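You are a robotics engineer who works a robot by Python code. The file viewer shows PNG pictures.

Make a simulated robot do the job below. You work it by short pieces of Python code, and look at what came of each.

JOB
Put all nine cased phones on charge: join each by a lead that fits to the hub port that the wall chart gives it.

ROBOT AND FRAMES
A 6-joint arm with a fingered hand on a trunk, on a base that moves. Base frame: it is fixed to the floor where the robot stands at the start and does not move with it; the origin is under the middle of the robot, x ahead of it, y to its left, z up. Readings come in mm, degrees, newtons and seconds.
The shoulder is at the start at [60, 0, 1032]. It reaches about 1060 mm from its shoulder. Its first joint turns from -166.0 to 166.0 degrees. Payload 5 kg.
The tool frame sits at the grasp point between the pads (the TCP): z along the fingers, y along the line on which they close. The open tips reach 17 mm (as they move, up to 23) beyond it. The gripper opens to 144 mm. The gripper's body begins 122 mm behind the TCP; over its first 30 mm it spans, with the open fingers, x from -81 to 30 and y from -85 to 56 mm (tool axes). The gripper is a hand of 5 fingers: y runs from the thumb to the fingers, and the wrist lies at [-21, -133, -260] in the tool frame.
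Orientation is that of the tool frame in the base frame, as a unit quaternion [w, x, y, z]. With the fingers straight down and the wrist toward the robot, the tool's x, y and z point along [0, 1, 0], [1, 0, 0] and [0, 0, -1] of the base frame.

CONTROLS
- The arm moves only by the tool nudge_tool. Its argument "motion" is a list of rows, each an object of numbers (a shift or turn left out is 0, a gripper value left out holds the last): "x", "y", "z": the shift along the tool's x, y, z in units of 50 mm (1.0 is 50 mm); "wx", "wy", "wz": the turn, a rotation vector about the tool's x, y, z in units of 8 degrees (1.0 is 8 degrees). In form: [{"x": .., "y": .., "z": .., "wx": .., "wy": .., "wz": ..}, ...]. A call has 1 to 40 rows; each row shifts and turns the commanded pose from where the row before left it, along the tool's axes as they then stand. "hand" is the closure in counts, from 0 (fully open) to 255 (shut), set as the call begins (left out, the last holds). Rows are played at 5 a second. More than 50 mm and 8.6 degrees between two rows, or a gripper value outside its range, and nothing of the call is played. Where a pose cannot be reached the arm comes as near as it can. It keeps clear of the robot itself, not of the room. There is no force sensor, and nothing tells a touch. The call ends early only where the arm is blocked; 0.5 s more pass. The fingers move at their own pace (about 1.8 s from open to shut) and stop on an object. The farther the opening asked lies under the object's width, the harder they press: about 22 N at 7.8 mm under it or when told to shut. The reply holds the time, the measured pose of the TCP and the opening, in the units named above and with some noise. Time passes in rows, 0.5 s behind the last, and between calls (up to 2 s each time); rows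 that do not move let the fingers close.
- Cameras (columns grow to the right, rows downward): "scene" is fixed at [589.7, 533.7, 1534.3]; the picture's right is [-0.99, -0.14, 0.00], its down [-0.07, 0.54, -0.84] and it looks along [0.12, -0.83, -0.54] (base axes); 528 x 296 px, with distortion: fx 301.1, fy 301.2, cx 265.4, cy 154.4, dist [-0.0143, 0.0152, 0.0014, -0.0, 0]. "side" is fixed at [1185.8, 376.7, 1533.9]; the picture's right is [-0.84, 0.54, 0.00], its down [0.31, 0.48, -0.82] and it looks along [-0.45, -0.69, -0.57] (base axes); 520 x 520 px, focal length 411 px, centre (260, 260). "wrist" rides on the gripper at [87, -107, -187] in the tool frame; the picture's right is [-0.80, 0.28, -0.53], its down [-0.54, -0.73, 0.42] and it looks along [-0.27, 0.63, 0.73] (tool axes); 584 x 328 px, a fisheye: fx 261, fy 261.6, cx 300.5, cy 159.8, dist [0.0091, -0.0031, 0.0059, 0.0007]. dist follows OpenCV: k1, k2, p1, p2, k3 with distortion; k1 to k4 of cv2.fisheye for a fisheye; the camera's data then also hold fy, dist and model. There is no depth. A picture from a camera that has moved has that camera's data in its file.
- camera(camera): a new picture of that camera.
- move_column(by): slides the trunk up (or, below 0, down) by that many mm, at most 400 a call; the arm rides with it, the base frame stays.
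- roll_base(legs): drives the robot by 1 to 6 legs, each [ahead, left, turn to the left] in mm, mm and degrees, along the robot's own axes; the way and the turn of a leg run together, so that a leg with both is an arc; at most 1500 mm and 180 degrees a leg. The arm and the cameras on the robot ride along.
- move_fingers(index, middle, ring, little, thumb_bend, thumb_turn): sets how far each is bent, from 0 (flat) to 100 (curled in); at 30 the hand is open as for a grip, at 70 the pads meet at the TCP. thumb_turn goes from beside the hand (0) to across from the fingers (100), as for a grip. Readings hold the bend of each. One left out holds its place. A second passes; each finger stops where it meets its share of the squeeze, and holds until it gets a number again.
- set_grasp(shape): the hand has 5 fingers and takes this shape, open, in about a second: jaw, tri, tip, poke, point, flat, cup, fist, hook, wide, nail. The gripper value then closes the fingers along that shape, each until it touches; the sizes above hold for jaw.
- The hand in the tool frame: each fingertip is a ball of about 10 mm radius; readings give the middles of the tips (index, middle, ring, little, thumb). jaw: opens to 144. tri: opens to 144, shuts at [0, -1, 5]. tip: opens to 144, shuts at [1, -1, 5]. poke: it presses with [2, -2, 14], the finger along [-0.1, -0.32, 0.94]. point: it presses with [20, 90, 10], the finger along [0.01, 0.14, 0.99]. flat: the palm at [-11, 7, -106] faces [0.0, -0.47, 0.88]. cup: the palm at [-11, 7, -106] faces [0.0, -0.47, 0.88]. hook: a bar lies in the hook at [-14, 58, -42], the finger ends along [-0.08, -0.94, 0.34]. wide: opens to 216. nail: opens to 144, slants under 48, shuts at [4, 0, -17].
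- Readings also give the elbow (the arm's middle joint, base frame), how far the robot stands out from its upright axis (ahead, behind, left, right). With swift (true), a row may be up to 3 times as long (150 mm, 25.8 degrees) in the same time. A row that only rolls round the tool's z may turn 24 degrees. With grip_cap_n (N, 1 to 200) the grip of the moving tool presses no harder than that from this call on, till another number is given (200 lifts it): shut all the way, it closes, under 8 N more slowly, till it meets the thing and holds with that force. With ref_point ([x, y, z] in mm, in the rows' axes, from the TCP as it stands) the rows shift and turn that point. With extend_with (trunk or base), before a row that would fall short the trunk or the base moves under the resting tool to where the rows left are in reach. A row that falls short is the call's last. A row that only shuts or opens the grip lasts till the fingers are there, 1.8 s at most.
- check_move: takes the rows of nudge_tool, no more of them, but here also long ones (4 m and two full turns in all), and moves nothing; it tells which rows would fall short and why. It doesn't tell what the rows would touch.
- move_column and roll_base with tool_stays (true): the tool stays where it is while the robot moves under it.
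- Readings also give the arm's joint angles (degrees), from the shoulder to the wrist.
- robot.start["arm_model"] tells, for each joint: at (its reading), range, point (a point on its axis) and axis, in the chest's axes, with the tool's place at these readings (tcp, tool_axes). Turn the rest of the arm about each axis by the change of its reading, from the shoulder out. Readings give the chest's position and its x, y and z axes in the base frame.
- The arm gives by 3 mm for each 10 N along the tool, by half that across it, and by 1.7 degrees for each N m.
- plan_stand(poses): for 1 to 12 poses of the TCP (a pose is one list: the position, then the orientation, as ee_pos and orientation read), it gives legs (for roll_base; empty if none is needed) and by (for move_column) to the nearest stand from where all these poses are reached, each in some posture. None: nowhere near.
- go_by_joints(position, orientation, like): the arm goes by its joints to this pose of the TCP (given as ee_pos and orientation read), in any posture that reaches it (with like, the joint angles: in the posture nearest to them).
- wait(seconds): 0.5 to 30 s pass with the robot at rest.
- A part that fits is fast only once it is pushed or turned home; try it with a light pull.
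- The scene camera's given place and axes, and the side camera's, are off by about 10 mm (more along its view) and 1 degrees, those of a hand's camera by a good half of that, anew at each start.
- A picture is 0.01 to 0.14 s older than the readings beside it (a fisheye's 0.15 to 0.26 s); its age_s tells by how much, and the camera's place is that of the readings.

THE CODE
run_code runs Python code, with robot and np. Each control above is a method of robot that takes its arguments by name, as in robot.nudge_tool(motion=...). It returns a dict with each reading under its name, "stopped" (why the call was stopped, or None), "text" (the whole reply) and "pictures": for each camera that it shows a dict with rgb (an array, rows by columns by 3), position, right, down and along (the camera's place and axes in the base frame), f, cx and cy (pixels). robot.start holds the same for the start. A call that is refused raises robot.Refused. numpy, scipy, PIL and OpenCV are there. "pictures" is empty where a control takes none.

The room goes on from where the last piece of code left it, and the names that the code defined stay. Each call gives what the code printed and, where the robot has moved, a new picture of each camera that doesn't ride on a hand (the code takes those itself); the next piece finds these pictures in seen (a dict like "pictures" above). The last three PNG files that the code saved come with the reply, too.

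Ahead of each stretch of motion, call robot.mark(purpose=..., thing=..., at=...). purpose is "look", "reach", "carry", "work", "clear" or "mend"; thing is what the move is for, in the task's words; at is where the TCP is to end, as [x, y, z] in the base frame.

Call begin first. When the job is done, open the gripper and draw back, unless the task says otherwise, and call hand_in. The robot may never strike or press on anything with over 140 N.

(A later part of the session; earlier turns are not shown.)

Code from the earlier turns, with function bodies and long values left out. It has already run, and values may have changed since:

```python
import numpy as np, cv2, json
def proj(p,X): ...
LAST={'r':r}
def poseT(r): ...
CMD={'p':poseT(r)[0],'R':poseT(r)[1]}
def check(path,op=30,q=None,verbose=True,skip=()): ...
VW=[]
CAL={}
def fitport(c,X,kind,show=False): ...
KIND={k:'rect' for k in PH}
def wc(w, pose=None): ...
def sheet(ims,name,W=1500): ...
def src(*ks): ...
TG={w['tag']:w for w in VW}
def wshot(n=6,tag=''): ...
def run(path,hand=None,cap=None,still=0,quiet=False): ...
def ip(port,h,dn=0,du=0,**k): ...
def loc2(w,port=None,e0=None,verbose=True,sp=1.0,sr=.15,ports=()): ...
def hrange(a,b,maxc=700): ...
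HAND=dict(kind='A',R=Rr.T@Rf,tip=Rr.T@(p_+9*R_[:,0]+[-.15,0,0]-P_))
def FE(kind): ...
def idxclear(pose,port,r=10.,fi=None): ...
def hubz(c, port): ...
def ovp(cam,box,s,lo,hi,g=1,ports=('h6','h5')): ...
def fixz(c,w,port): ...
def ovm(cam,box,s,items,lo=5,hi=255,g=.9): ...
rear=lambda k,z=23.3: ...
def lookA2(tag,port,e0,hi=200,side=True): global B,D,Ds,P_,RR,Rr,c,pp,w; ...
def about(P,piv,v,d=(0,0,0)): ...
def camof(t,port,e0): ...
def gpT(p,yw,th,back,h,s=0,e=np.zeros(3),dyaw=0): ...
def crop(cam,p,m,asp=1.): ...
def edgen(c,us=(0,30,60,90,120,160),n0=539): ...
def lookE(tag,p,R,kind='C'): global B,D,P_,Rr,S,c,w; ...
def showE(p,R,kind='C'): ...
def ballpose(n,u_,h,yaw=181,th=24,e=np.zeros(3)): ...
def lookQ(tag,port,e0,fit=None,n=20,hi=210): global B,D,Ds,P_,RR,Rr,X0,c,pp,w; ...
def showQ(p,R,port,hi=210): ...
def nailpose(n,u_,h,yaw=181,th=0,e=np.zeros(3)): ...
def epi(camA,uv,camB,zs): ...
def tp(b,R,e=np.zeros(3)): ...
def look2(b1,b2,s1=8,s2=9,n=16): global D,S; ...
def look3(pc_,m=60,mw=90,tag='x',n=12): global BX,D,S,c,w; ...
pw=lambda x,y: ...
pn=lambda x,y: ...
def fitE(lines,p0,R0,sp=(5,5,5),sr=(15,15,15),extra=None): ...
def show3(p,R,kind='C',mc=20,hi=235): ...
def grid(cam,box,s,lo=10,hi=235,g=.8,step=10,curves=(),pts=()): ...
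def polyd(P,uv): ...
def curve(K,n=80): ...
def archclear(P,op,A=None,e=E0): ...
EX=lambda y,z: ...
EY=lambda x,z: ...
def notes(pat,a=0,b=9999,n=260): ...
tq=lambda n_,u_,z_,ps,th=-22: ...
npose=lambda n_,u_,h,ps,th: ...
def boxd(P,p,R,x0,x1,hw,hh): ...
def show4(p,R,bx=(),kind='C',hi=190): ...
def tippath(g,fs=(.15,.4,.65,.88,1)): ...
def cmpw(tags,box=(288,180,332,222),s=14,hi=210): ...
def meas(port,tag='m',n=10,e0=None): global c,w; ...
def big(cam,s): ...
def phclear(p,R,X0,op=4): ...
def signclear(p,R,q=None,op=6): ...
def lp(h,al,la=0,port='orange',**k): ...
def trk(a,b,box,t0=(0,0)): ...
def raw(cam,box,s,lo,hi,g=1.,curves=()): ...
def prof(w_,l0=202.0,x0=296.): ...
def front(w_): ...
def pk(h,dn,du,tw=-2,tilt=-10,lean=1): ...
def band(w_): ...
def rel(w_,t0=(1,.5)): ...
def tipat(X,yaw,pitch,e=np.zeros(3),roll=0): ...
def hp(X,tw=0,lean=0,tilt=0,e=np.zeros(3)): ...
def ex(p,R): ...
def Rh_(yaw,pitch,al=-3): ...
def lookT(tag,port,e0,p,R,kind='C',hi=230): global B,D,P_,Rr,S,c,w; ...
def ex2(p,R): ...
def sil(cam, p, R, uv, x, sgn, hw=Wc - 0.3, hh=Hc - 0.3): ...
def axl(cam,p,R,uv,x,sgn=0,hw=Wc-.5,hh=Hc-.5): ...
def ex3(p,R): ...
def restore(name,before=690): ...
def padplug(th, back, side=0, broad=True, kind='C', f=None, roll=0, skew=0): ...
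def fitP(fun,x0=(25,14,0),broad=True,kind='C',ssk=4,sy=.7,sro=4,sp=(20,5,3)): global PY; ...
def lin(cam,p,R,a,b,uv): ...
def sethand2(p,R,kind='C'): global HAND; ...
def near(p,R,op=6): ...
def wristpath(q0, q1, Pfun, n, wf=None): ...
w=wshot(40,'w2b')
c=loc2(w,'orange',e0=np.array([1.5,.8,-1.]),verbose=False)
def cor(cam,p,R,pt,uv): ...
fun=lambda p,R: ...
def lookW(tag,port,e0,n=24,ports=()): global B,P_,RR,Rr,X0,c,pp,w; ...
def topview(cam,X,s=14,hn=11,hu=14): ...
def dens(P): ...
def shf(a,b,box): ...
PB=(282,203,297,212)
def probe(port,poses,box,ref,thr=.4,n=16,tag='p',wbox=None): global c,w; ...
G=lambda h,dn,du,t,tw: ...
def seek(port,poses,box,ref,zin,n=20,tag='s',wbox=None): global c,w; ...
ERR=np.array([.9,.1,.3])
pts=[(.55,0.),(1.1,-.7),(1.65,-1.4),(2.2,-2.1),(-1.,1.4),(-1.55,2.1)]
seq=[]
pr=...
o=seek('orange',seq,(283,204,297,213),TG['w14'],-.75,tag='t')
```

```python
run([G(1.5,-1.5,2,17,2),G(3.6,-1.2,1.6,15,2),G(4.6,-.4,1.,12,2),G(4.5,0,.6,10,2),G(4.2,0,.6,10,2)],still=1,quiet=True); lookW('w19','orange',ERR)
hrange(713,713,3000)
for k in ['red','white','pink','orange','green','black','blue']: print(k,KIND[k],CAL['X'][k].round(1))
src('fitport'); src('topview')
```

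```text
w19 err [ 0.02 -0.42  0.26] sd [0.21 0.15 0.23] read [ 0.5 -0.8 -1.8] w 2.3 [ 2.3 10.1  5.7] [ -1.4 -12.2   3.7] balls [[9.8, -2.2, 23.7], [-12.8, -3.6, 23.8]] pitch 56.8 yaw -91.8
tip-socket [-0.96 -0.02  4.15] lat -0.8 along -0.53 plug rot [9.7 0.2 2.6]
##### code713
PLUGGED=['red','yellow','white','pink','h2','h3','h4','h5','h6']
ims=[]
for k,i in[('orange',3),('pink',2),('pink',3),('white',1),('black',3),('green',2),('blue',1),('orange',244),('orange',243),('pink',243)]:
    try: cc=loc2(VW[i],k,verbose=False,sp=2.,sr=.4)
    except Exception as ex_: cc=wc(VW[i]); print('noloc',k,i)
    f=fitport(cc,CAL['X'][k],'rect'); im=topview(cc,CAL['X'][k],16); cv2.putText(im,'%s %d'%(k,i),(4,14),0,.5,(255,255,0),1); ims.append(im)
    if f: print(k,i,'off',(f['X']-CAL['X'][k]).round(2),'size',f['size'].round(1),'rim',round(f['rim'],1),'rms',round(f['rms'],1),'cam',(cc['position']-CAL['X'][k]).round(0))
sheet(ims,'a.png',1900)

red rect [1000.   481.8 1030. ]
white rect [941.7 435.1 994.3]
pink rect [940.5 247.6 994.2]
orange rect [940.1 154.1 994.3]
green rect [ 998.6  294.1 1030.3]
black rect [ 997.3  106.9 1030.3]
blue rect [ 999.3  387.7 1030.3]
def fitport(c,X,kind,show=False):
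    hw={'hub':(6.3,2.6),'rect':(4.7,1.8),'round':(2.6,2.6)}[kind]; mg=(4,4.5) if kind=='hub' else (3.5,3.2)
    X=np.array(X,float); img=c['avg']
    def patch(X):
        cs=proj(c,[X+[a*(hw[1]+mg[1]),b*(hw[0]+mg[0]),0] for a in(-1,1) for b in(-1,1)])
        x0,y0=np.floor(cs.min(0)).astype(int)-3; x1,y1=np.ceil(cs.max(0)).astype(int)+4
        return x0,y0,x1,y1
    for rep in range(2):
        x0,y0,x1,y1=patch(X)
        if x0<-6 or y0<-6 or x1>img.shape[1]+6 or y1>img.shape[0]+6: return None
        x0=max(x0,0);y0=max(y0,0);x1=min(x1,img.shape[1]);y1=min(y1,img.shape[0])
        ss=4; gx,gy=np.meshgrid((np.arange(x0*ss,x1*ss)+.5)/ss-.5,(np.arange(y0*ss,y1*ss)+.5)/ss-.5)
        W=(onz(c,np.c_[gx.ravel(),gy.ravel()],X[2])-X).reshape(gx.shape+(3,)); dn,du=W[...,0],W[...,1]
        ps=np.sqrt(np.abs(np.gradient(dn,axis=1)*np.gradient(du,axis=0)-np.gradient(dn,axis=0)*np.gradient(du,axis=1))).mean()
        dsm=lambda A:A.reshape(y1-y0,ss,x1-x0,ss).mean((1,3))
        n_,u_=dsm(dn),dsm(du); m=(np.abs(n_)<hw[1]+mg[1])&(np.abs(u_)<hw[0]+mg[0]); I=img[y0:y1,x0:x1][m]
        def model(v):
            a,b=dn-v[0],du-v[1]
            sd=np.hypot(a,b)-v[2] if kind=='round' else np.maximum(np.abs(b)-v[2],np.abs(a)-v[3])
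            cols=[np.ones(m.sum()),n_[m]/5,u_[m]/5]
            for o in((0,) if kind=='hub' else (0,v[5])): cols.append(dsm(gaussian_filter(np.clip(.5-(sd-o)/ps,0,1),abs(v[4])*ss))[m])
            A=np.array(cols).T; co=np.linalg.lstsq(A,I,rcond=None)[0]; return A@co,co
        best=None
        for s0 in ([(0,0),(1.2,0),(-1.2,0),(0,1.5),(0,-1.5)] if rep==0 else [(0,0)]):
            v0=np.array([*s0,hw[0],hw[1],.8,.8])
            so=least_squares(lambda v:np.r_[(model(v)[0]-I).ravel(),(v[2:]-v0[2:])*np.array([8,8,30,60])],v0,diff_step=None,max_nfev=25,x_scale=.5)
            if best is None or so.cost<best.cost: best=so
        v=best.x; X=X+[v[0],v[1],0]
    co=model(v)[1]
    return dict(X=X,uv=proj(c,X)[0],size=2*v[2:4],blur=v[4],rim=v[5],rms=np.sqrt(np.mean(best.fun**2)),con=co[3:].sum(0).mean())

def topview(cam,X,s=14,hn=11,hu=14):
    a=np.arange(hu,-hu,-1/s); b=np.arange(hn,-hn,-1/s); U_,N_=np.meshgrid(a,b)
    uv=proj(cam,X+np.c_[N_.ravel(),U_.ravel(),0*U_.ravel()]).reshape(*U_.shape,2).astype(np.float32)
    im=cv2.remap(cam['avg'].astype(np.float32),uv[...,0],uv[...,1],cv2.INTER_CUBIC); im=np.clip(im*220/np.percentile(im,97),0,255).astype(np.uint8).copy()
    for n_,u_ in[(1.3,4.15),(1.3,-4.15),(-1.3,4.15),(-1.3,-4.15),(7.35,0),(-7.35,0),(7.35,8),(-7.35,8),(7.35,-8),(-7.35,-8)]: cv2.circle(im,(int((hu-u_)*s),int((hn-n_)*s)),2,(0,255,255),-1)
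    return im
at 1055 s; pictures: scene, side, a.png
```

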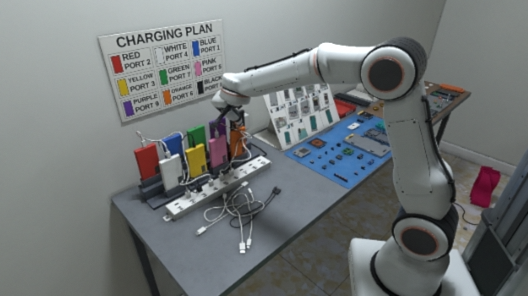

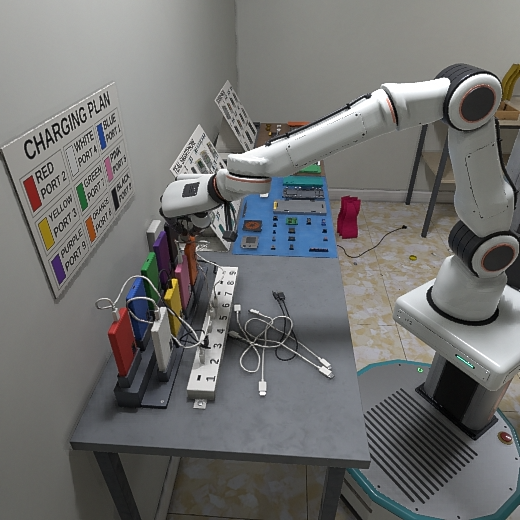

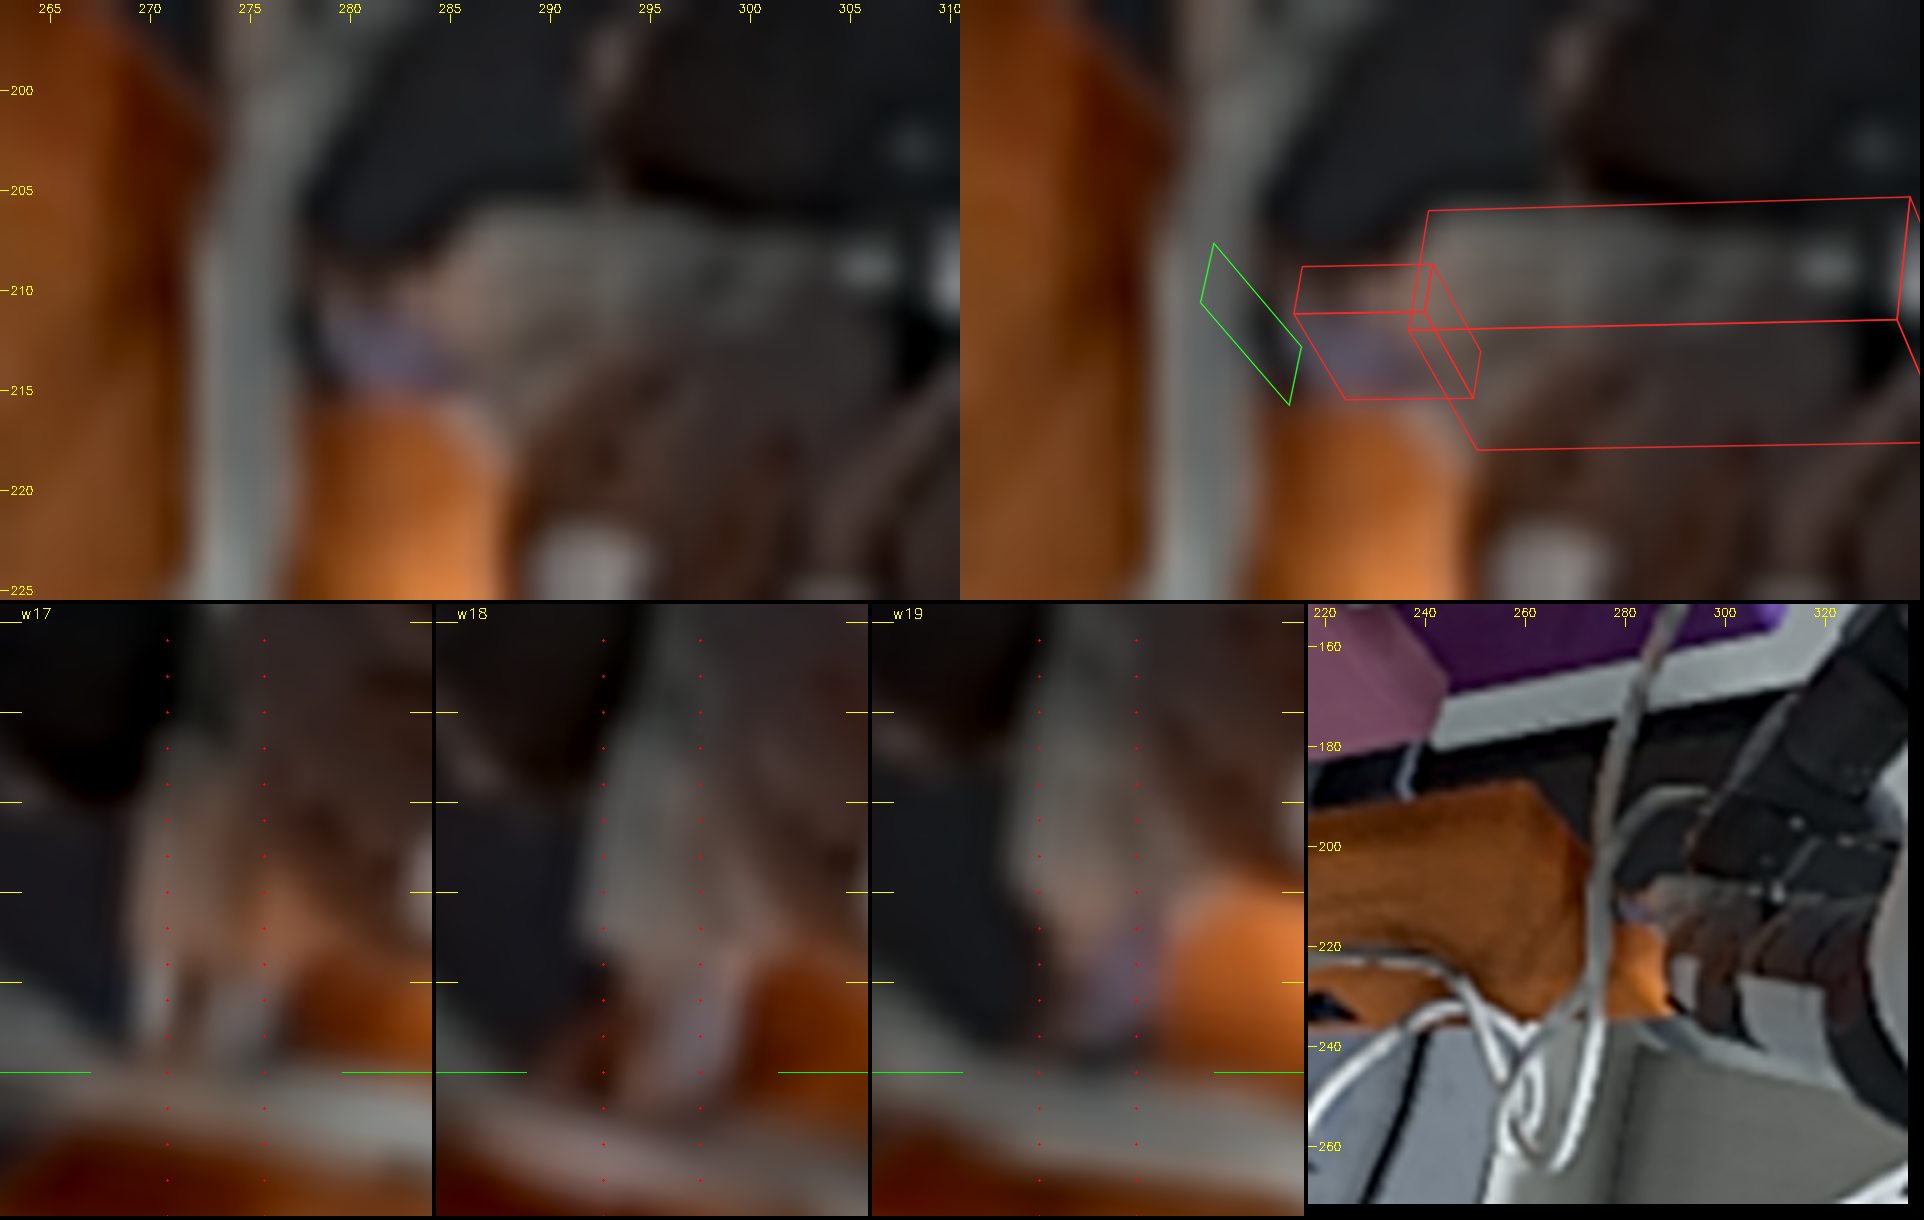

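```python
print(len(VW))
best={}
for k in['red','white','pink','orange','green','black','blue']:
    L=[]
    for i,ww in enumerate(VW):
        try: cc=wc(ww)
        except Exception: continue
        d=cc['position']-CAL['X'][k]; r=np.linalg.norm(d); uv=proj(cc,CAL['X'][k])[0]
        if d[2]/r>.55 and 10<uv[0]<574 and 10<uv[1]<318 and np.dot(-d,cc['along'])>0.3*r: L.append((r/np.sqrt(d[2]/r),i))
    best[k]=[i for _,i in sorted(L)]; print(k,[(i,round(a)) for a,i in sorted(L)[:14]])
ims=[]
for k,i in[('orange',3),('pink',2),('pink',3),('white',1),('red',1),('black',3),('green',2),('blue',1),('orange',244),('orange',243),('pink',243),('orange',2)]:
    try: cc=loc2(VW[i],k,verbose=False,sp=2.,sr=.4)
    except Exception as ex_: cc=wc(VW[i]); print('noloc',k,i)
    f=fitport(cc,CAL['X'][k],'rect'); im=topview(cc,CAL['X'][k],16); cv2.putText(im,'%s %d'%(k,i),(4,14),0,.5,(255,255,0),1); ims.append(im)
    if f: print(k,i,'off',(f['X']-CAL['X'][k]).round(2),'size',f['size'].round(1),'rim',round(f['rim'],1),'rms',round(f['rms'],1),'cam',(cc['position']-CAL['X'][k]).round(0))
sheet(ims,'a.png',1900)
```

```text
472
red [(1, 136), (0, 206), (108, 836), (109, 838), (148, 839), (197, 870), (198, 870), (110, 879), (111, 892), (113, 960), (112, 962)]
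white [(1, 147), (0, 197), (84, 219), (83, 220), (82, 232), (288, 500), (147, 661), (108, 723), (195, 729), (196, 729), (109, 738), (197, 782), (198, 782), (148, 783)]
pink [(2, 153), (3, 201), (462, 236), (463, 236), (456, 238), (453, 238), (454, 239), (455, 239), (457, 239), (466, 240), (444, 240), (445, 240), (446, 240), (441, 240)]
orange [(3, 147), (244, 236), (243, 240), (4, 308), (467, 336), (455, 337), (454, 337), (453, 337), (441, 339), (444, 340), (445, 340), (446, 340), (442, 341), (443, 341)]
green [(2, 85), (108, 674), (109, 688), (110, 745), (111, 767), (197, 803), (198, 803), (113, 842), (112, 848), (114, 995)]
black [(3, 104)]
blue [(1, 91), (0, 184), (83, 197), (84, 198), (82, 213), (108, 742), (109, 750), (110, 801), (111, 819), (148, 819), (197, 824), (198, 824), (113, 892), (112, 896)]
orange 3 off [-0.56 -0.32  0.  ] size [9.2 3.1] rim 1.1 rms 3.5 cam [ 57.  -8. 130.]
pink 2 off [-0.35 -0.66  0.  ] size [9.7 3.6] rim 1.1 rms 5.9 cam [ 52.  54. 121.]
pink 3 off [-0.59  0.59  0.  ] size [9.2 3.2] rim 0.9 rms 4.8 cam [  57. -102.  130.]
white 1 off [-0.76  1.22  0.  ] size [9.5 3.4] rim 0.9 rms 2.3 cam [ 53. -27. 128.]
red 1 off [-0.07  3.58  0.  ] size [9.4 3.5] rim 1.0 rms 4.0 cam [ -5. -74.  92.]
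black 3 off [ 0.11 -0.34  0.  ] size [9.4 3.5] rim 0.9 rms 9.3 cam [-0. 39. 94.]
green 2 off [0.57 0.23 0.  ] size [9.7 3.7] rim 0.8 rms 9.5 cam [-6.  8. 85.]
orange 244 off [ 1.   -0.14  0.  ] size [9.3 3.2] rim 0.8 rms 8.9 cam [-139.  -32.  124.]
orange 243 off [ 0.65 -0.1   0.  ] size [9.2 2.9] rim 0.9 rms 9.0 cam [-138.  -31.  140.]
pink 243 off [0.76 0.66 0.  ] size [12.1 -0.1] rim 0.8 rms 7.4 cam [-138. -125.  140.]
code712:5: RuntimeWarning: invalid value encountered in divide
  im=cv2.remap(cam['avg'].astype(np.float32),uv[...,0],uv[...,1],cv2.INTER_CUBIC); im=np.clip(im*220/np.percentile(im,97),0,255).astype(np.uint8).copy()
code712:5: RuntimeWarning: invalid value encountered in cast
  im=cv2.remap(cam['avg'].astype(np.float32),uv[...,0],uv[...,1],cv2.INTER_CUBIC); im=np.clip(im*220/np.percentile(im,97),0,255).astype(np.uint8).copy()
at 1055 s; pictures: a.png
```

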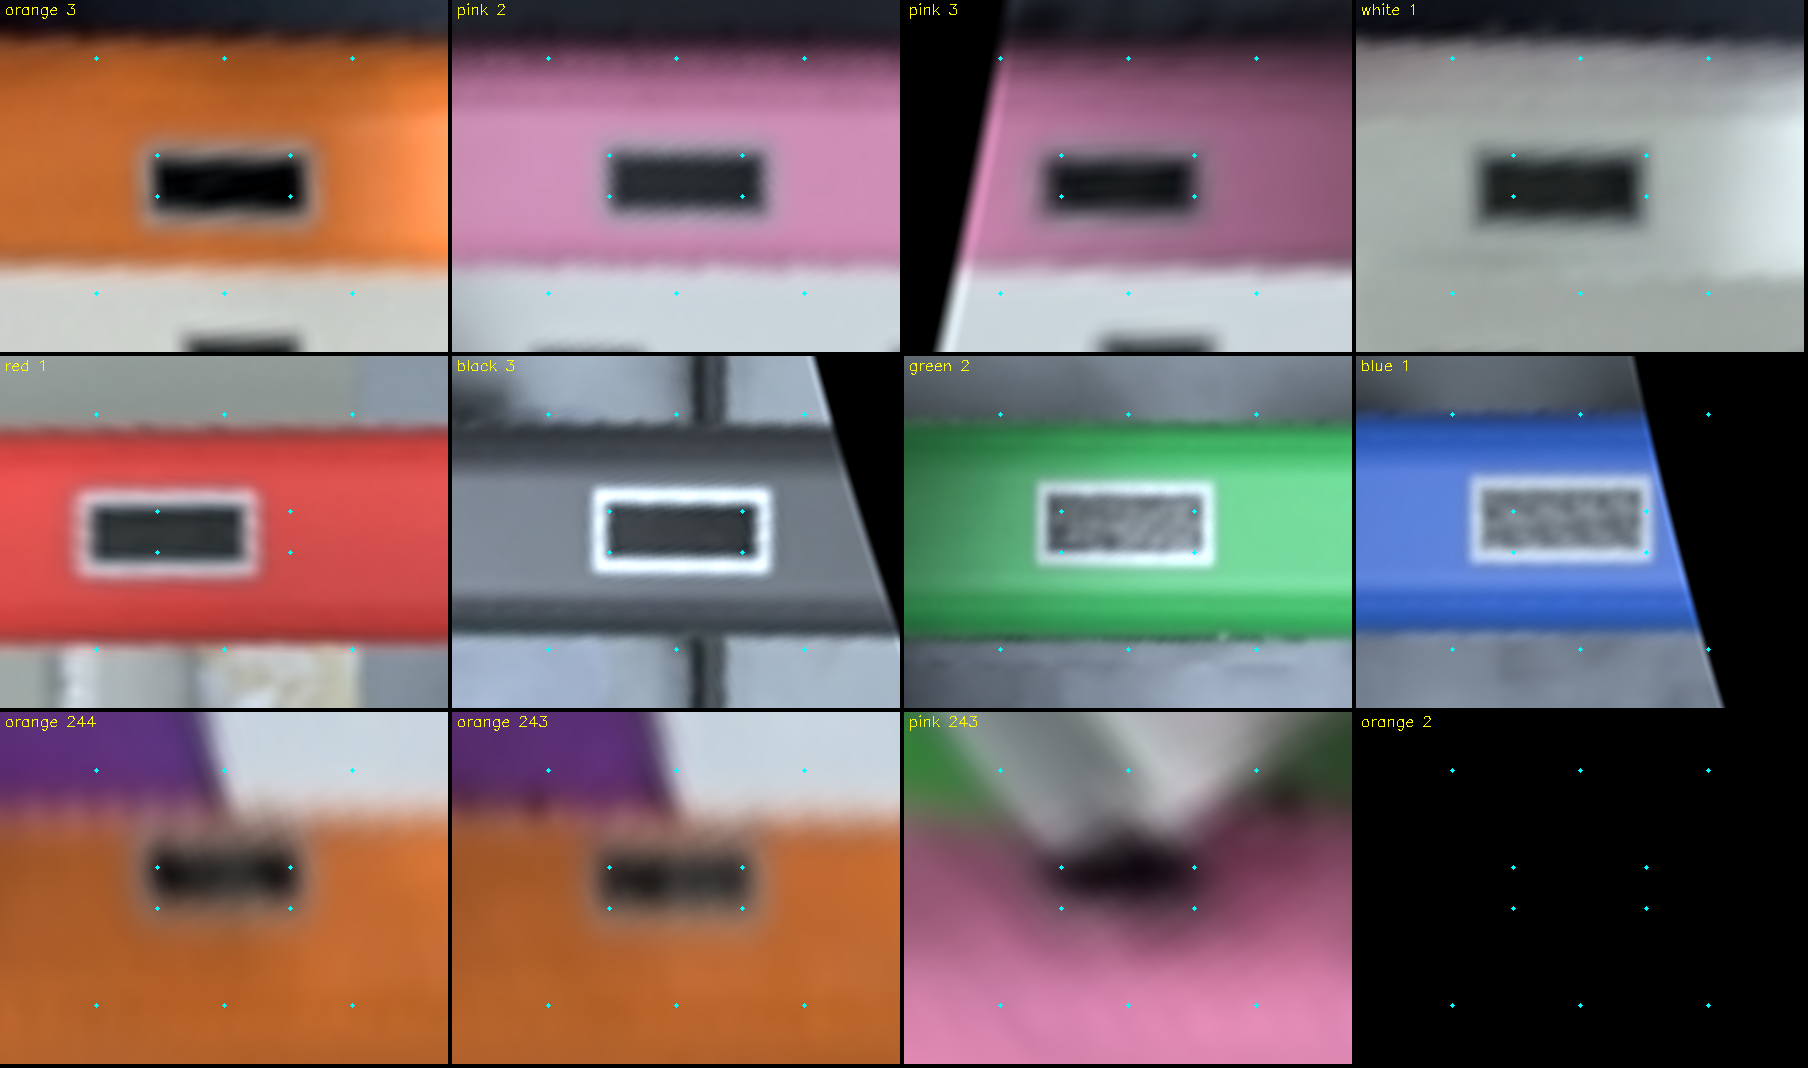

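```python
ERR=np.array([.35,-.2,.3])
seq=[[G(3.2,0,.6,10,3),G(2.,0,.6,10,3),G(1.,0,.6,10,3),G(.4,0,.4,10,3)],
     [G(.3,0,-.4,9,3),G(0,0,-.7,7,4),G(-.3,0,-.7,4.5,2),G(-.7,0,-.6,2,5),G(-1.1,0,-.5,0,3)],
     [G(-1.3,0,-.3,-2,6),G(-1.6,0,-.2,-4,1),G(-2.,0,-.1,-3,6),G(-2.5,0,0,-1,3)],
     [G(-3.,0,0,0,7),G(-3.4,0,0,0,0),G(-3.8,0,0,0,7),G(-4.2,0,0,0,3)]]
print(check(sum(seq,[]),verbose=False)[0],near(*seq[2][1]))
o=seek('orange',seq,(283,204,297,213),TG['w19'],-9,tag='u')
lookW('w20','orange',ERR+[0,0,1])
sheet([grid(wc(TG[t]),(272,202,296,222),20,10,150,.9,step=5) for t in ['u%d'%i for i in range(len(o))]],'b.png',1960)
```

```text
0.035479004672487734 {'purple': (15.7, 4), 'orange': (5.1, 11)}
0 tip [-0.56  0.04  0.99] err [-0.11 -0.43  0.9 ] plug px [ 0.99 -0.44] read [-1.1  0.  -0.3]
1 tip [ 0.59 -0.7  -0.34] err [ 0.92 -0.3   1.04] plug px [ 2.04 -0.57] read [-0.1 -0.2  0.5]
2 tip [ 0.32 -0.19 -0.95] err [ 0.7  -0.13  1.81] plug px [ 3.08 -0.31] read [ 0.6  0.2 -0.2]
3 tip [ 0.09  0.13 -1.67] err [0.47 0.1  2.81] plug px [ 3.41 -0.93] read [-0.7  1.1  1.3]
w20 err [0.47 0.11 2.82] sd [0.21 0.16 0.23] read [-0.7  1.1  1.3] w 2.6 [ 2.4 10.8  6.2] [ -2.  -11.3   3.8] balls [[11.5, 1.4, 17.7], [-11.0, -0.6, 18.7]] pitch 46.8 yaw -89.1
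tip-socket [ 0.09  0.14 -1.66] lat 0.15 along -0.07 plug rot [-0.4  0.2  3.6]
at 1061 s; pictures: scene, side, a.png, b.png
```

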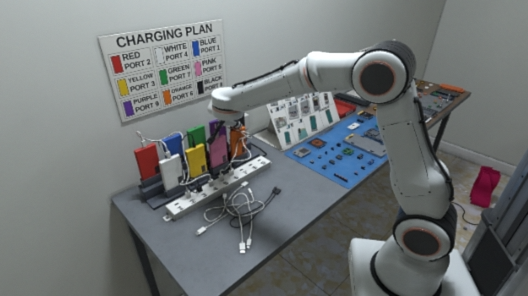

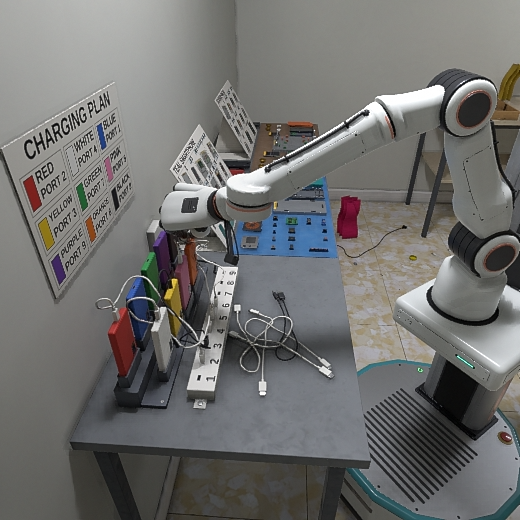

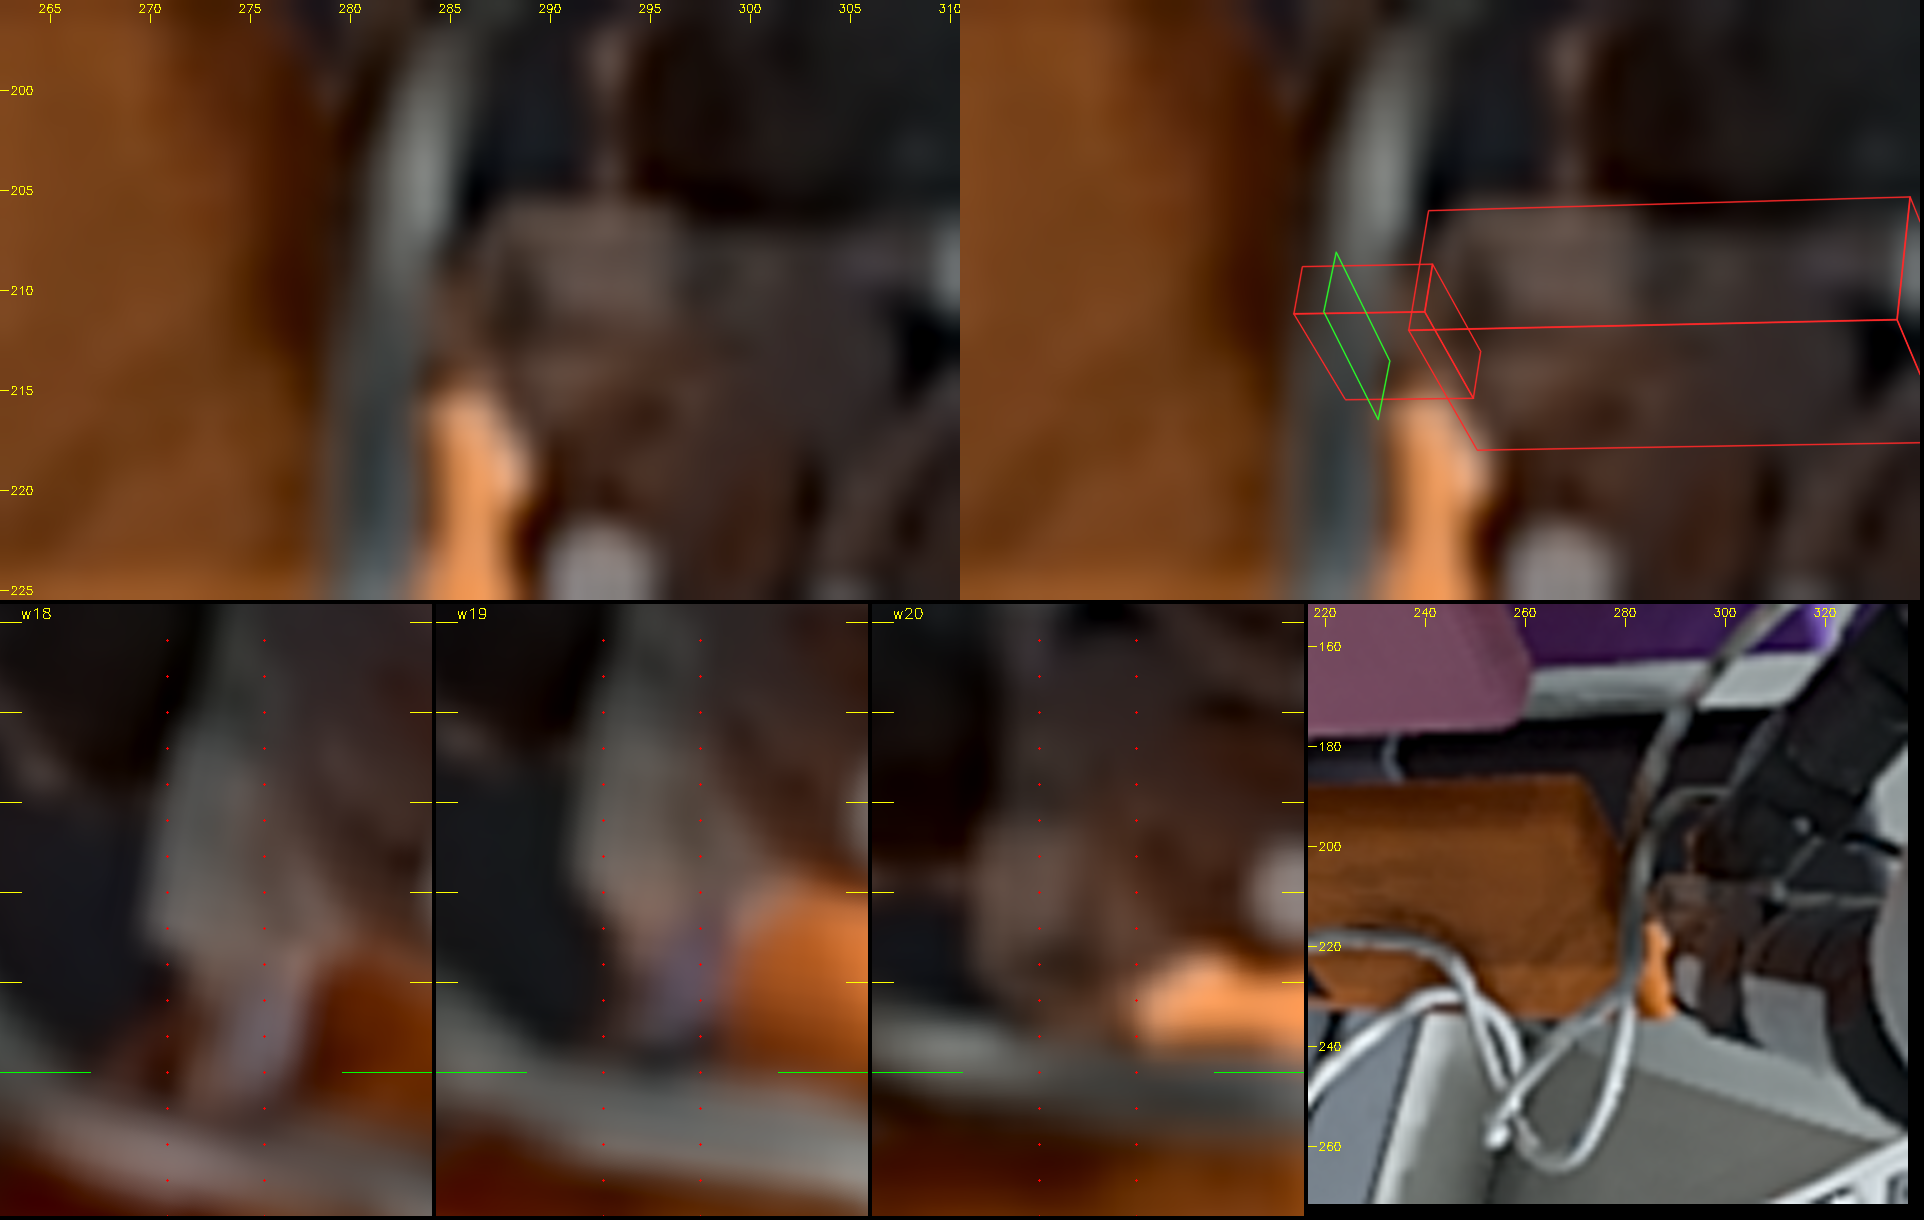

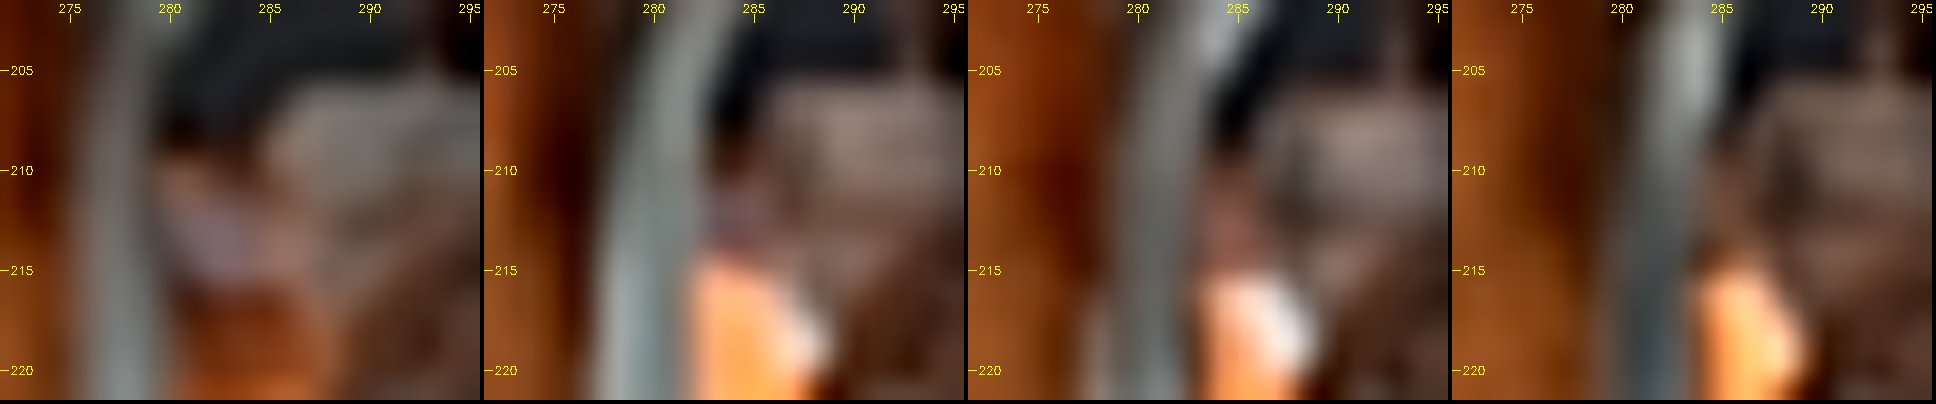

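```python
def tws(h0,h1,n,a=4,t0=3,tilt=0,dn=0,du=0,ta=0): 
    return [G(h0+(h1-h0)*(i+1)/n,dn,du,tilt+(ta*(1 if (i//2)%2 else -1) if i<n-1 else 0),t0+(a*(-1)**i if i<n-1 else 0)) for i in range(n)]
run([G(-4.2,0,0,0,3)],cap=22,quiet=True)
seq=[tws(-4.2,-5.7,5),tws(-5.7,-7.2,5)]
o=seek('orange',seq,(289,219,297,229),TG['w19'],-9,tag='v')
lookW('w21','orange',ERR+[0,0,2.5])
sheet([grid(wc(TG[t]),(276,200,312,228),17,10,150,.9,step=5) for t in ['w20']+['v%d'%i for i in range(len(o))]],'b.png',1960)
```

```text
0 tip [ 0.9   0.77 -4.41] err [1.28 0.61 1.58] plug px [3.15 0.59] read [ 0.8  0.5 -0.2]
1 tip [ 0.94  0.13 -4.07] err [1.25 0.18 3.39] plug px [ 2.72 -1.43] read [1.1 0.8 1.6]
w21 err [1.22 0.21 3.45] sd [0.21 0.17 0.24] read [1.1 0.8 1.6] w 1.2 [ 6.1 10.8  6.6] [-2.8 -8.8  3.2] balls [[12.7, 3.8, 12.6], [-8.0, -0.6, 17.7]] pitch 46.6 yaw -89.5
tip-socket [ 0.91  0.15 -4.01] lat 0.85 along 0.37 plug rot [-0.6 -0.   3.2]
at 1064 s; pictures: scene, side, a.png, b.png
```

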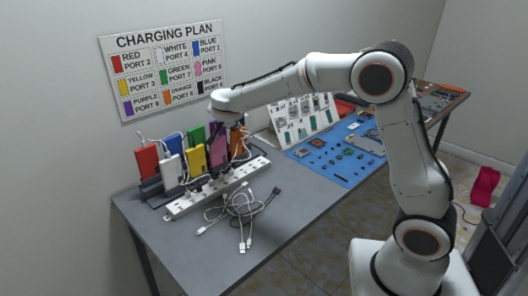

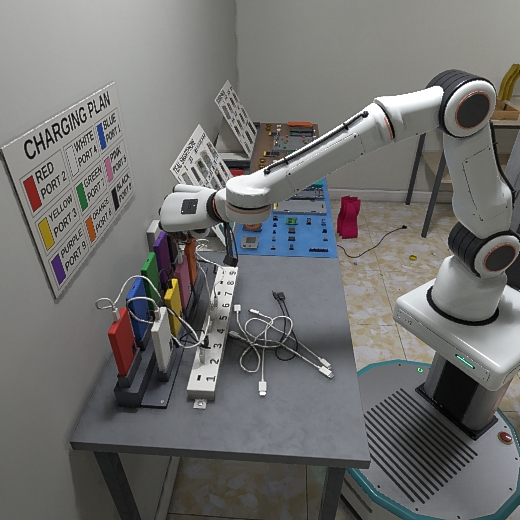

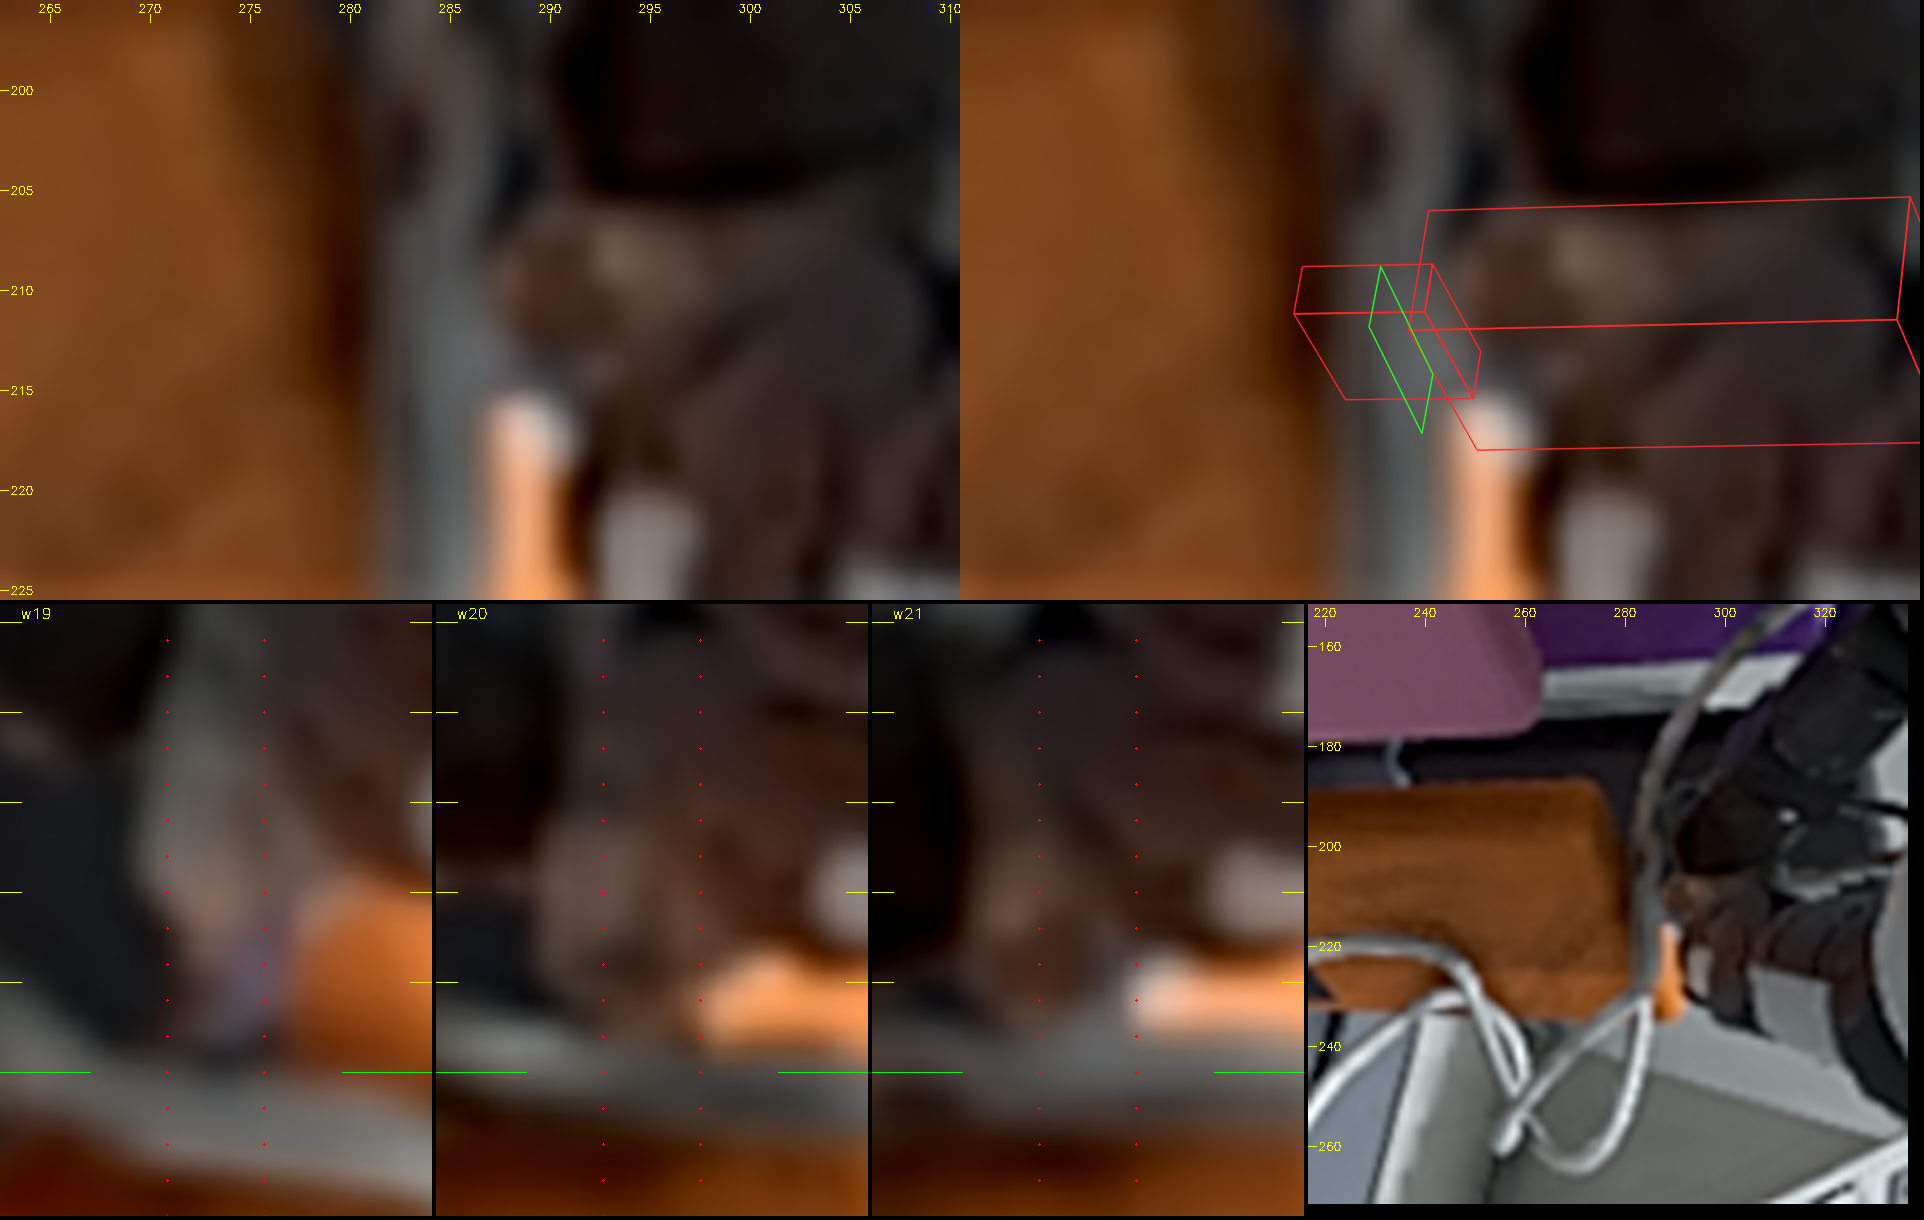

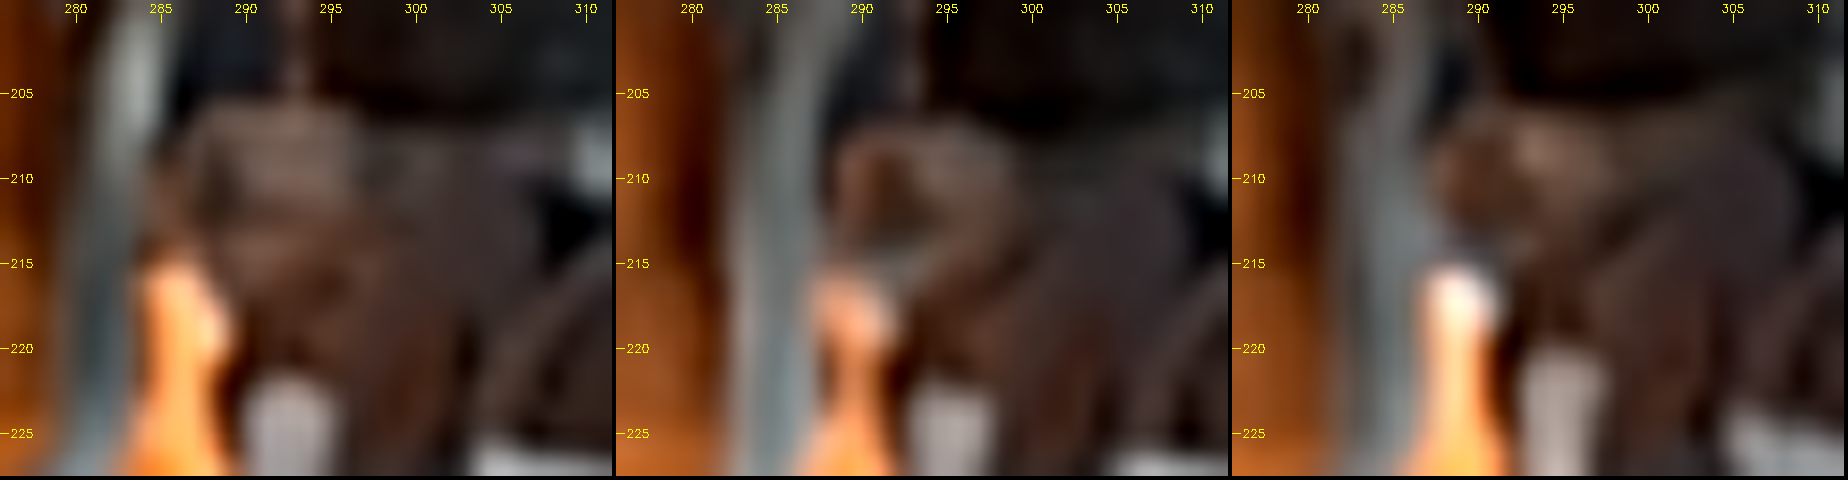

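```python
run([G(-5.5,0,0,0,3),G(-4.,-.3,0,0,3),G(-3.,-.6,0,0,3)],still=1,quiet=True); lookW('w22','orange',ERR+[0,0,.7])
import linecache,re
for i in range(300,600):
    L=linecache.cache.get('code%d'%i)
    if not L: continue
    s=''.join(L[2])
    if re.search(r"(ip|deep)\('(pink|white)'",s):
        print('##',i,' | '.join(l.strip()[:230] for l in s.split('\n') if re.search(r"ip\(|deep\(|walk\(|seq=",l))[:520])
```

```text
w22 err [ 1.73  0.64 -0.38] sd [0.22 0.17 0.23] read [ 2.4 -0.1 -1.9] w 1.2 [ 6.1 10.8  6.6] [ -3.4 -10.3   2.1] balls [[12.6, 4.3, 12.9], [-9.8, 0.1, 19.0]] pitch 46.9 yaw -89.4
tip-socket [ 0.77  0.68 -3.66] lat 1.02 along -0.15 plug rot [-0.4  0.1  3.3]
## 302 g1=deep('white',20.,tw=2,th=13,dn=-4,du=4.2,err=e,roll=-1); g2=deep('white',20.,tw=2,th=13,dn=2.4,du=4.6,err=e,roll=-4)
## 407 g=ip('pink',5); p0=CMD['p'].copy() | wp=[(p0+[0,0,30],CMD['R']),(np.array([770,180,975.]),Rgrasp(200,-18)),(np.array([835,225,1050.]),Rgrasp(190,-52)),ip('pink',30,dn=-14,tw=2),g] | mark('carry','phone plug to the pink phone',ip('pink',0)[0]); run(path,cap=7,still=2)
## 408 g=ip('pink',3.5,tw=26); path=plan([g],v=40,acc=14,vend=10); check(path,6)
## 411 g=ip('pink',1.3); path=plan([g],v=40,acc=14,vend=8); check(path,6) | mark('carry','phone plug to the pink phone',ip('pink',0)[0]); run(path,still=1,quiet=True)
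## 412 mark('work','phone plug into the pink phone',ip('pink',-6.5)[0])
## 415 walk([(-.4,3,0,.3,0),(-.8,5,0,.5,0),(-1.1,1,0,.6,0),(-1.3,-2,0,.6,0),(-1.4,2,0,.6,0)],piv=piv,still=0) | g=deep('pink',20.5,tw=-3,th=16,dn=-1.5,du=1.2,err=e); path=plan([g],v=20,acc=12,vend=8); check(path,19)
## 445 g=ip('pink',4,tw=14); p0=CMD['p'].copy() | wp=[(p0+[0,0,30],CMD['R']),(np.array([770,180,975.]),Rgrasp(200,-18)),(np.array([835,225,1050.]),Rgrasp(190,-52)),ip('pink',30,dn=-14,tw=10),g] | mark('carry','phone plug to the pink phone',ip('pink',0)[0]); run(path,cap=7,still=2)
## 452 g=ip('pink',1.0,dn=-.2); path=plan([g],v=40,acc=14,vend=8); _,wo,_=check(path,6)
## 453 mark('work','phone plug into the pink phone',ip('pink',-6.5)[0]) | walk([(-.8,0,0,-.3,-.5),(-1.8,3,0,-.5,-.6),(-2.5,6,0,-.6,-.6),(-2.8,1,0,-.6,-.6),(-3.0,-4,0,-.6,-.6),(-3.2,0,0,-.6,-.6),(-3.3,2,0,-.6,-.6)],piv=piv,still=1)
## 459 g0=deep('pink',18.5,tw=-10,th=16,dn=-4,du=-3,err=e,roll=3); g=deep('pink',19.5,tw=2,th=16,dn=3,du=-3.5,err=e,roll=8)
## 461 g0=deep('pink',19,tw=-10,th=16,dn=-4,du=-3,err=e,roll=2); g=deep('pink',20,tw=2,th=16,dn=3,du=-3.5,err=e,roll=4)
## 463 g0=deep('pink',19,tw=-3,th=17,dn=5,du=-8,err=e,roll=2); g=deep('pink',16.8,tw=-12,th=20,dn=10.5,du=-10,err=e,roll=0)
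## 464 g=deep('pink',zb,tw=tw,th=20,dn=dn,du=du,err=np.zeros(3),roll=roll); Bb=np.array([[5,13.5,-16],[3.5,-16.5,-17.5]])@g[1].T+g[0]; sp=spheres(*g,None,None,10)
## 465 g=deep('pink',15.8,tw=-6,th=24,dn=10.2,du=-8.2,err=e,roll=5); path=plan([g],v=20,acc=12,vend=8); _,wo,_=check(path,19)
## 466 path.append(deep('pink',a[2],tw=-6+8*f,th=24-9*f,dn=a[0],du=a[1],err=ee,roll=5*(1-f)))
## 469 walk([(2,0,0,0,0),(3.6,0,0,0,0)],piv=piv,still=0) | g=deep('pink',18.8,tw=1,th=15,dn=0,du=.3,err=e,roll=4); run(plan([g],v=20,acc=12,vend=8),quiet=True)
at 1065 s; pictures: scene, side, a.png
```

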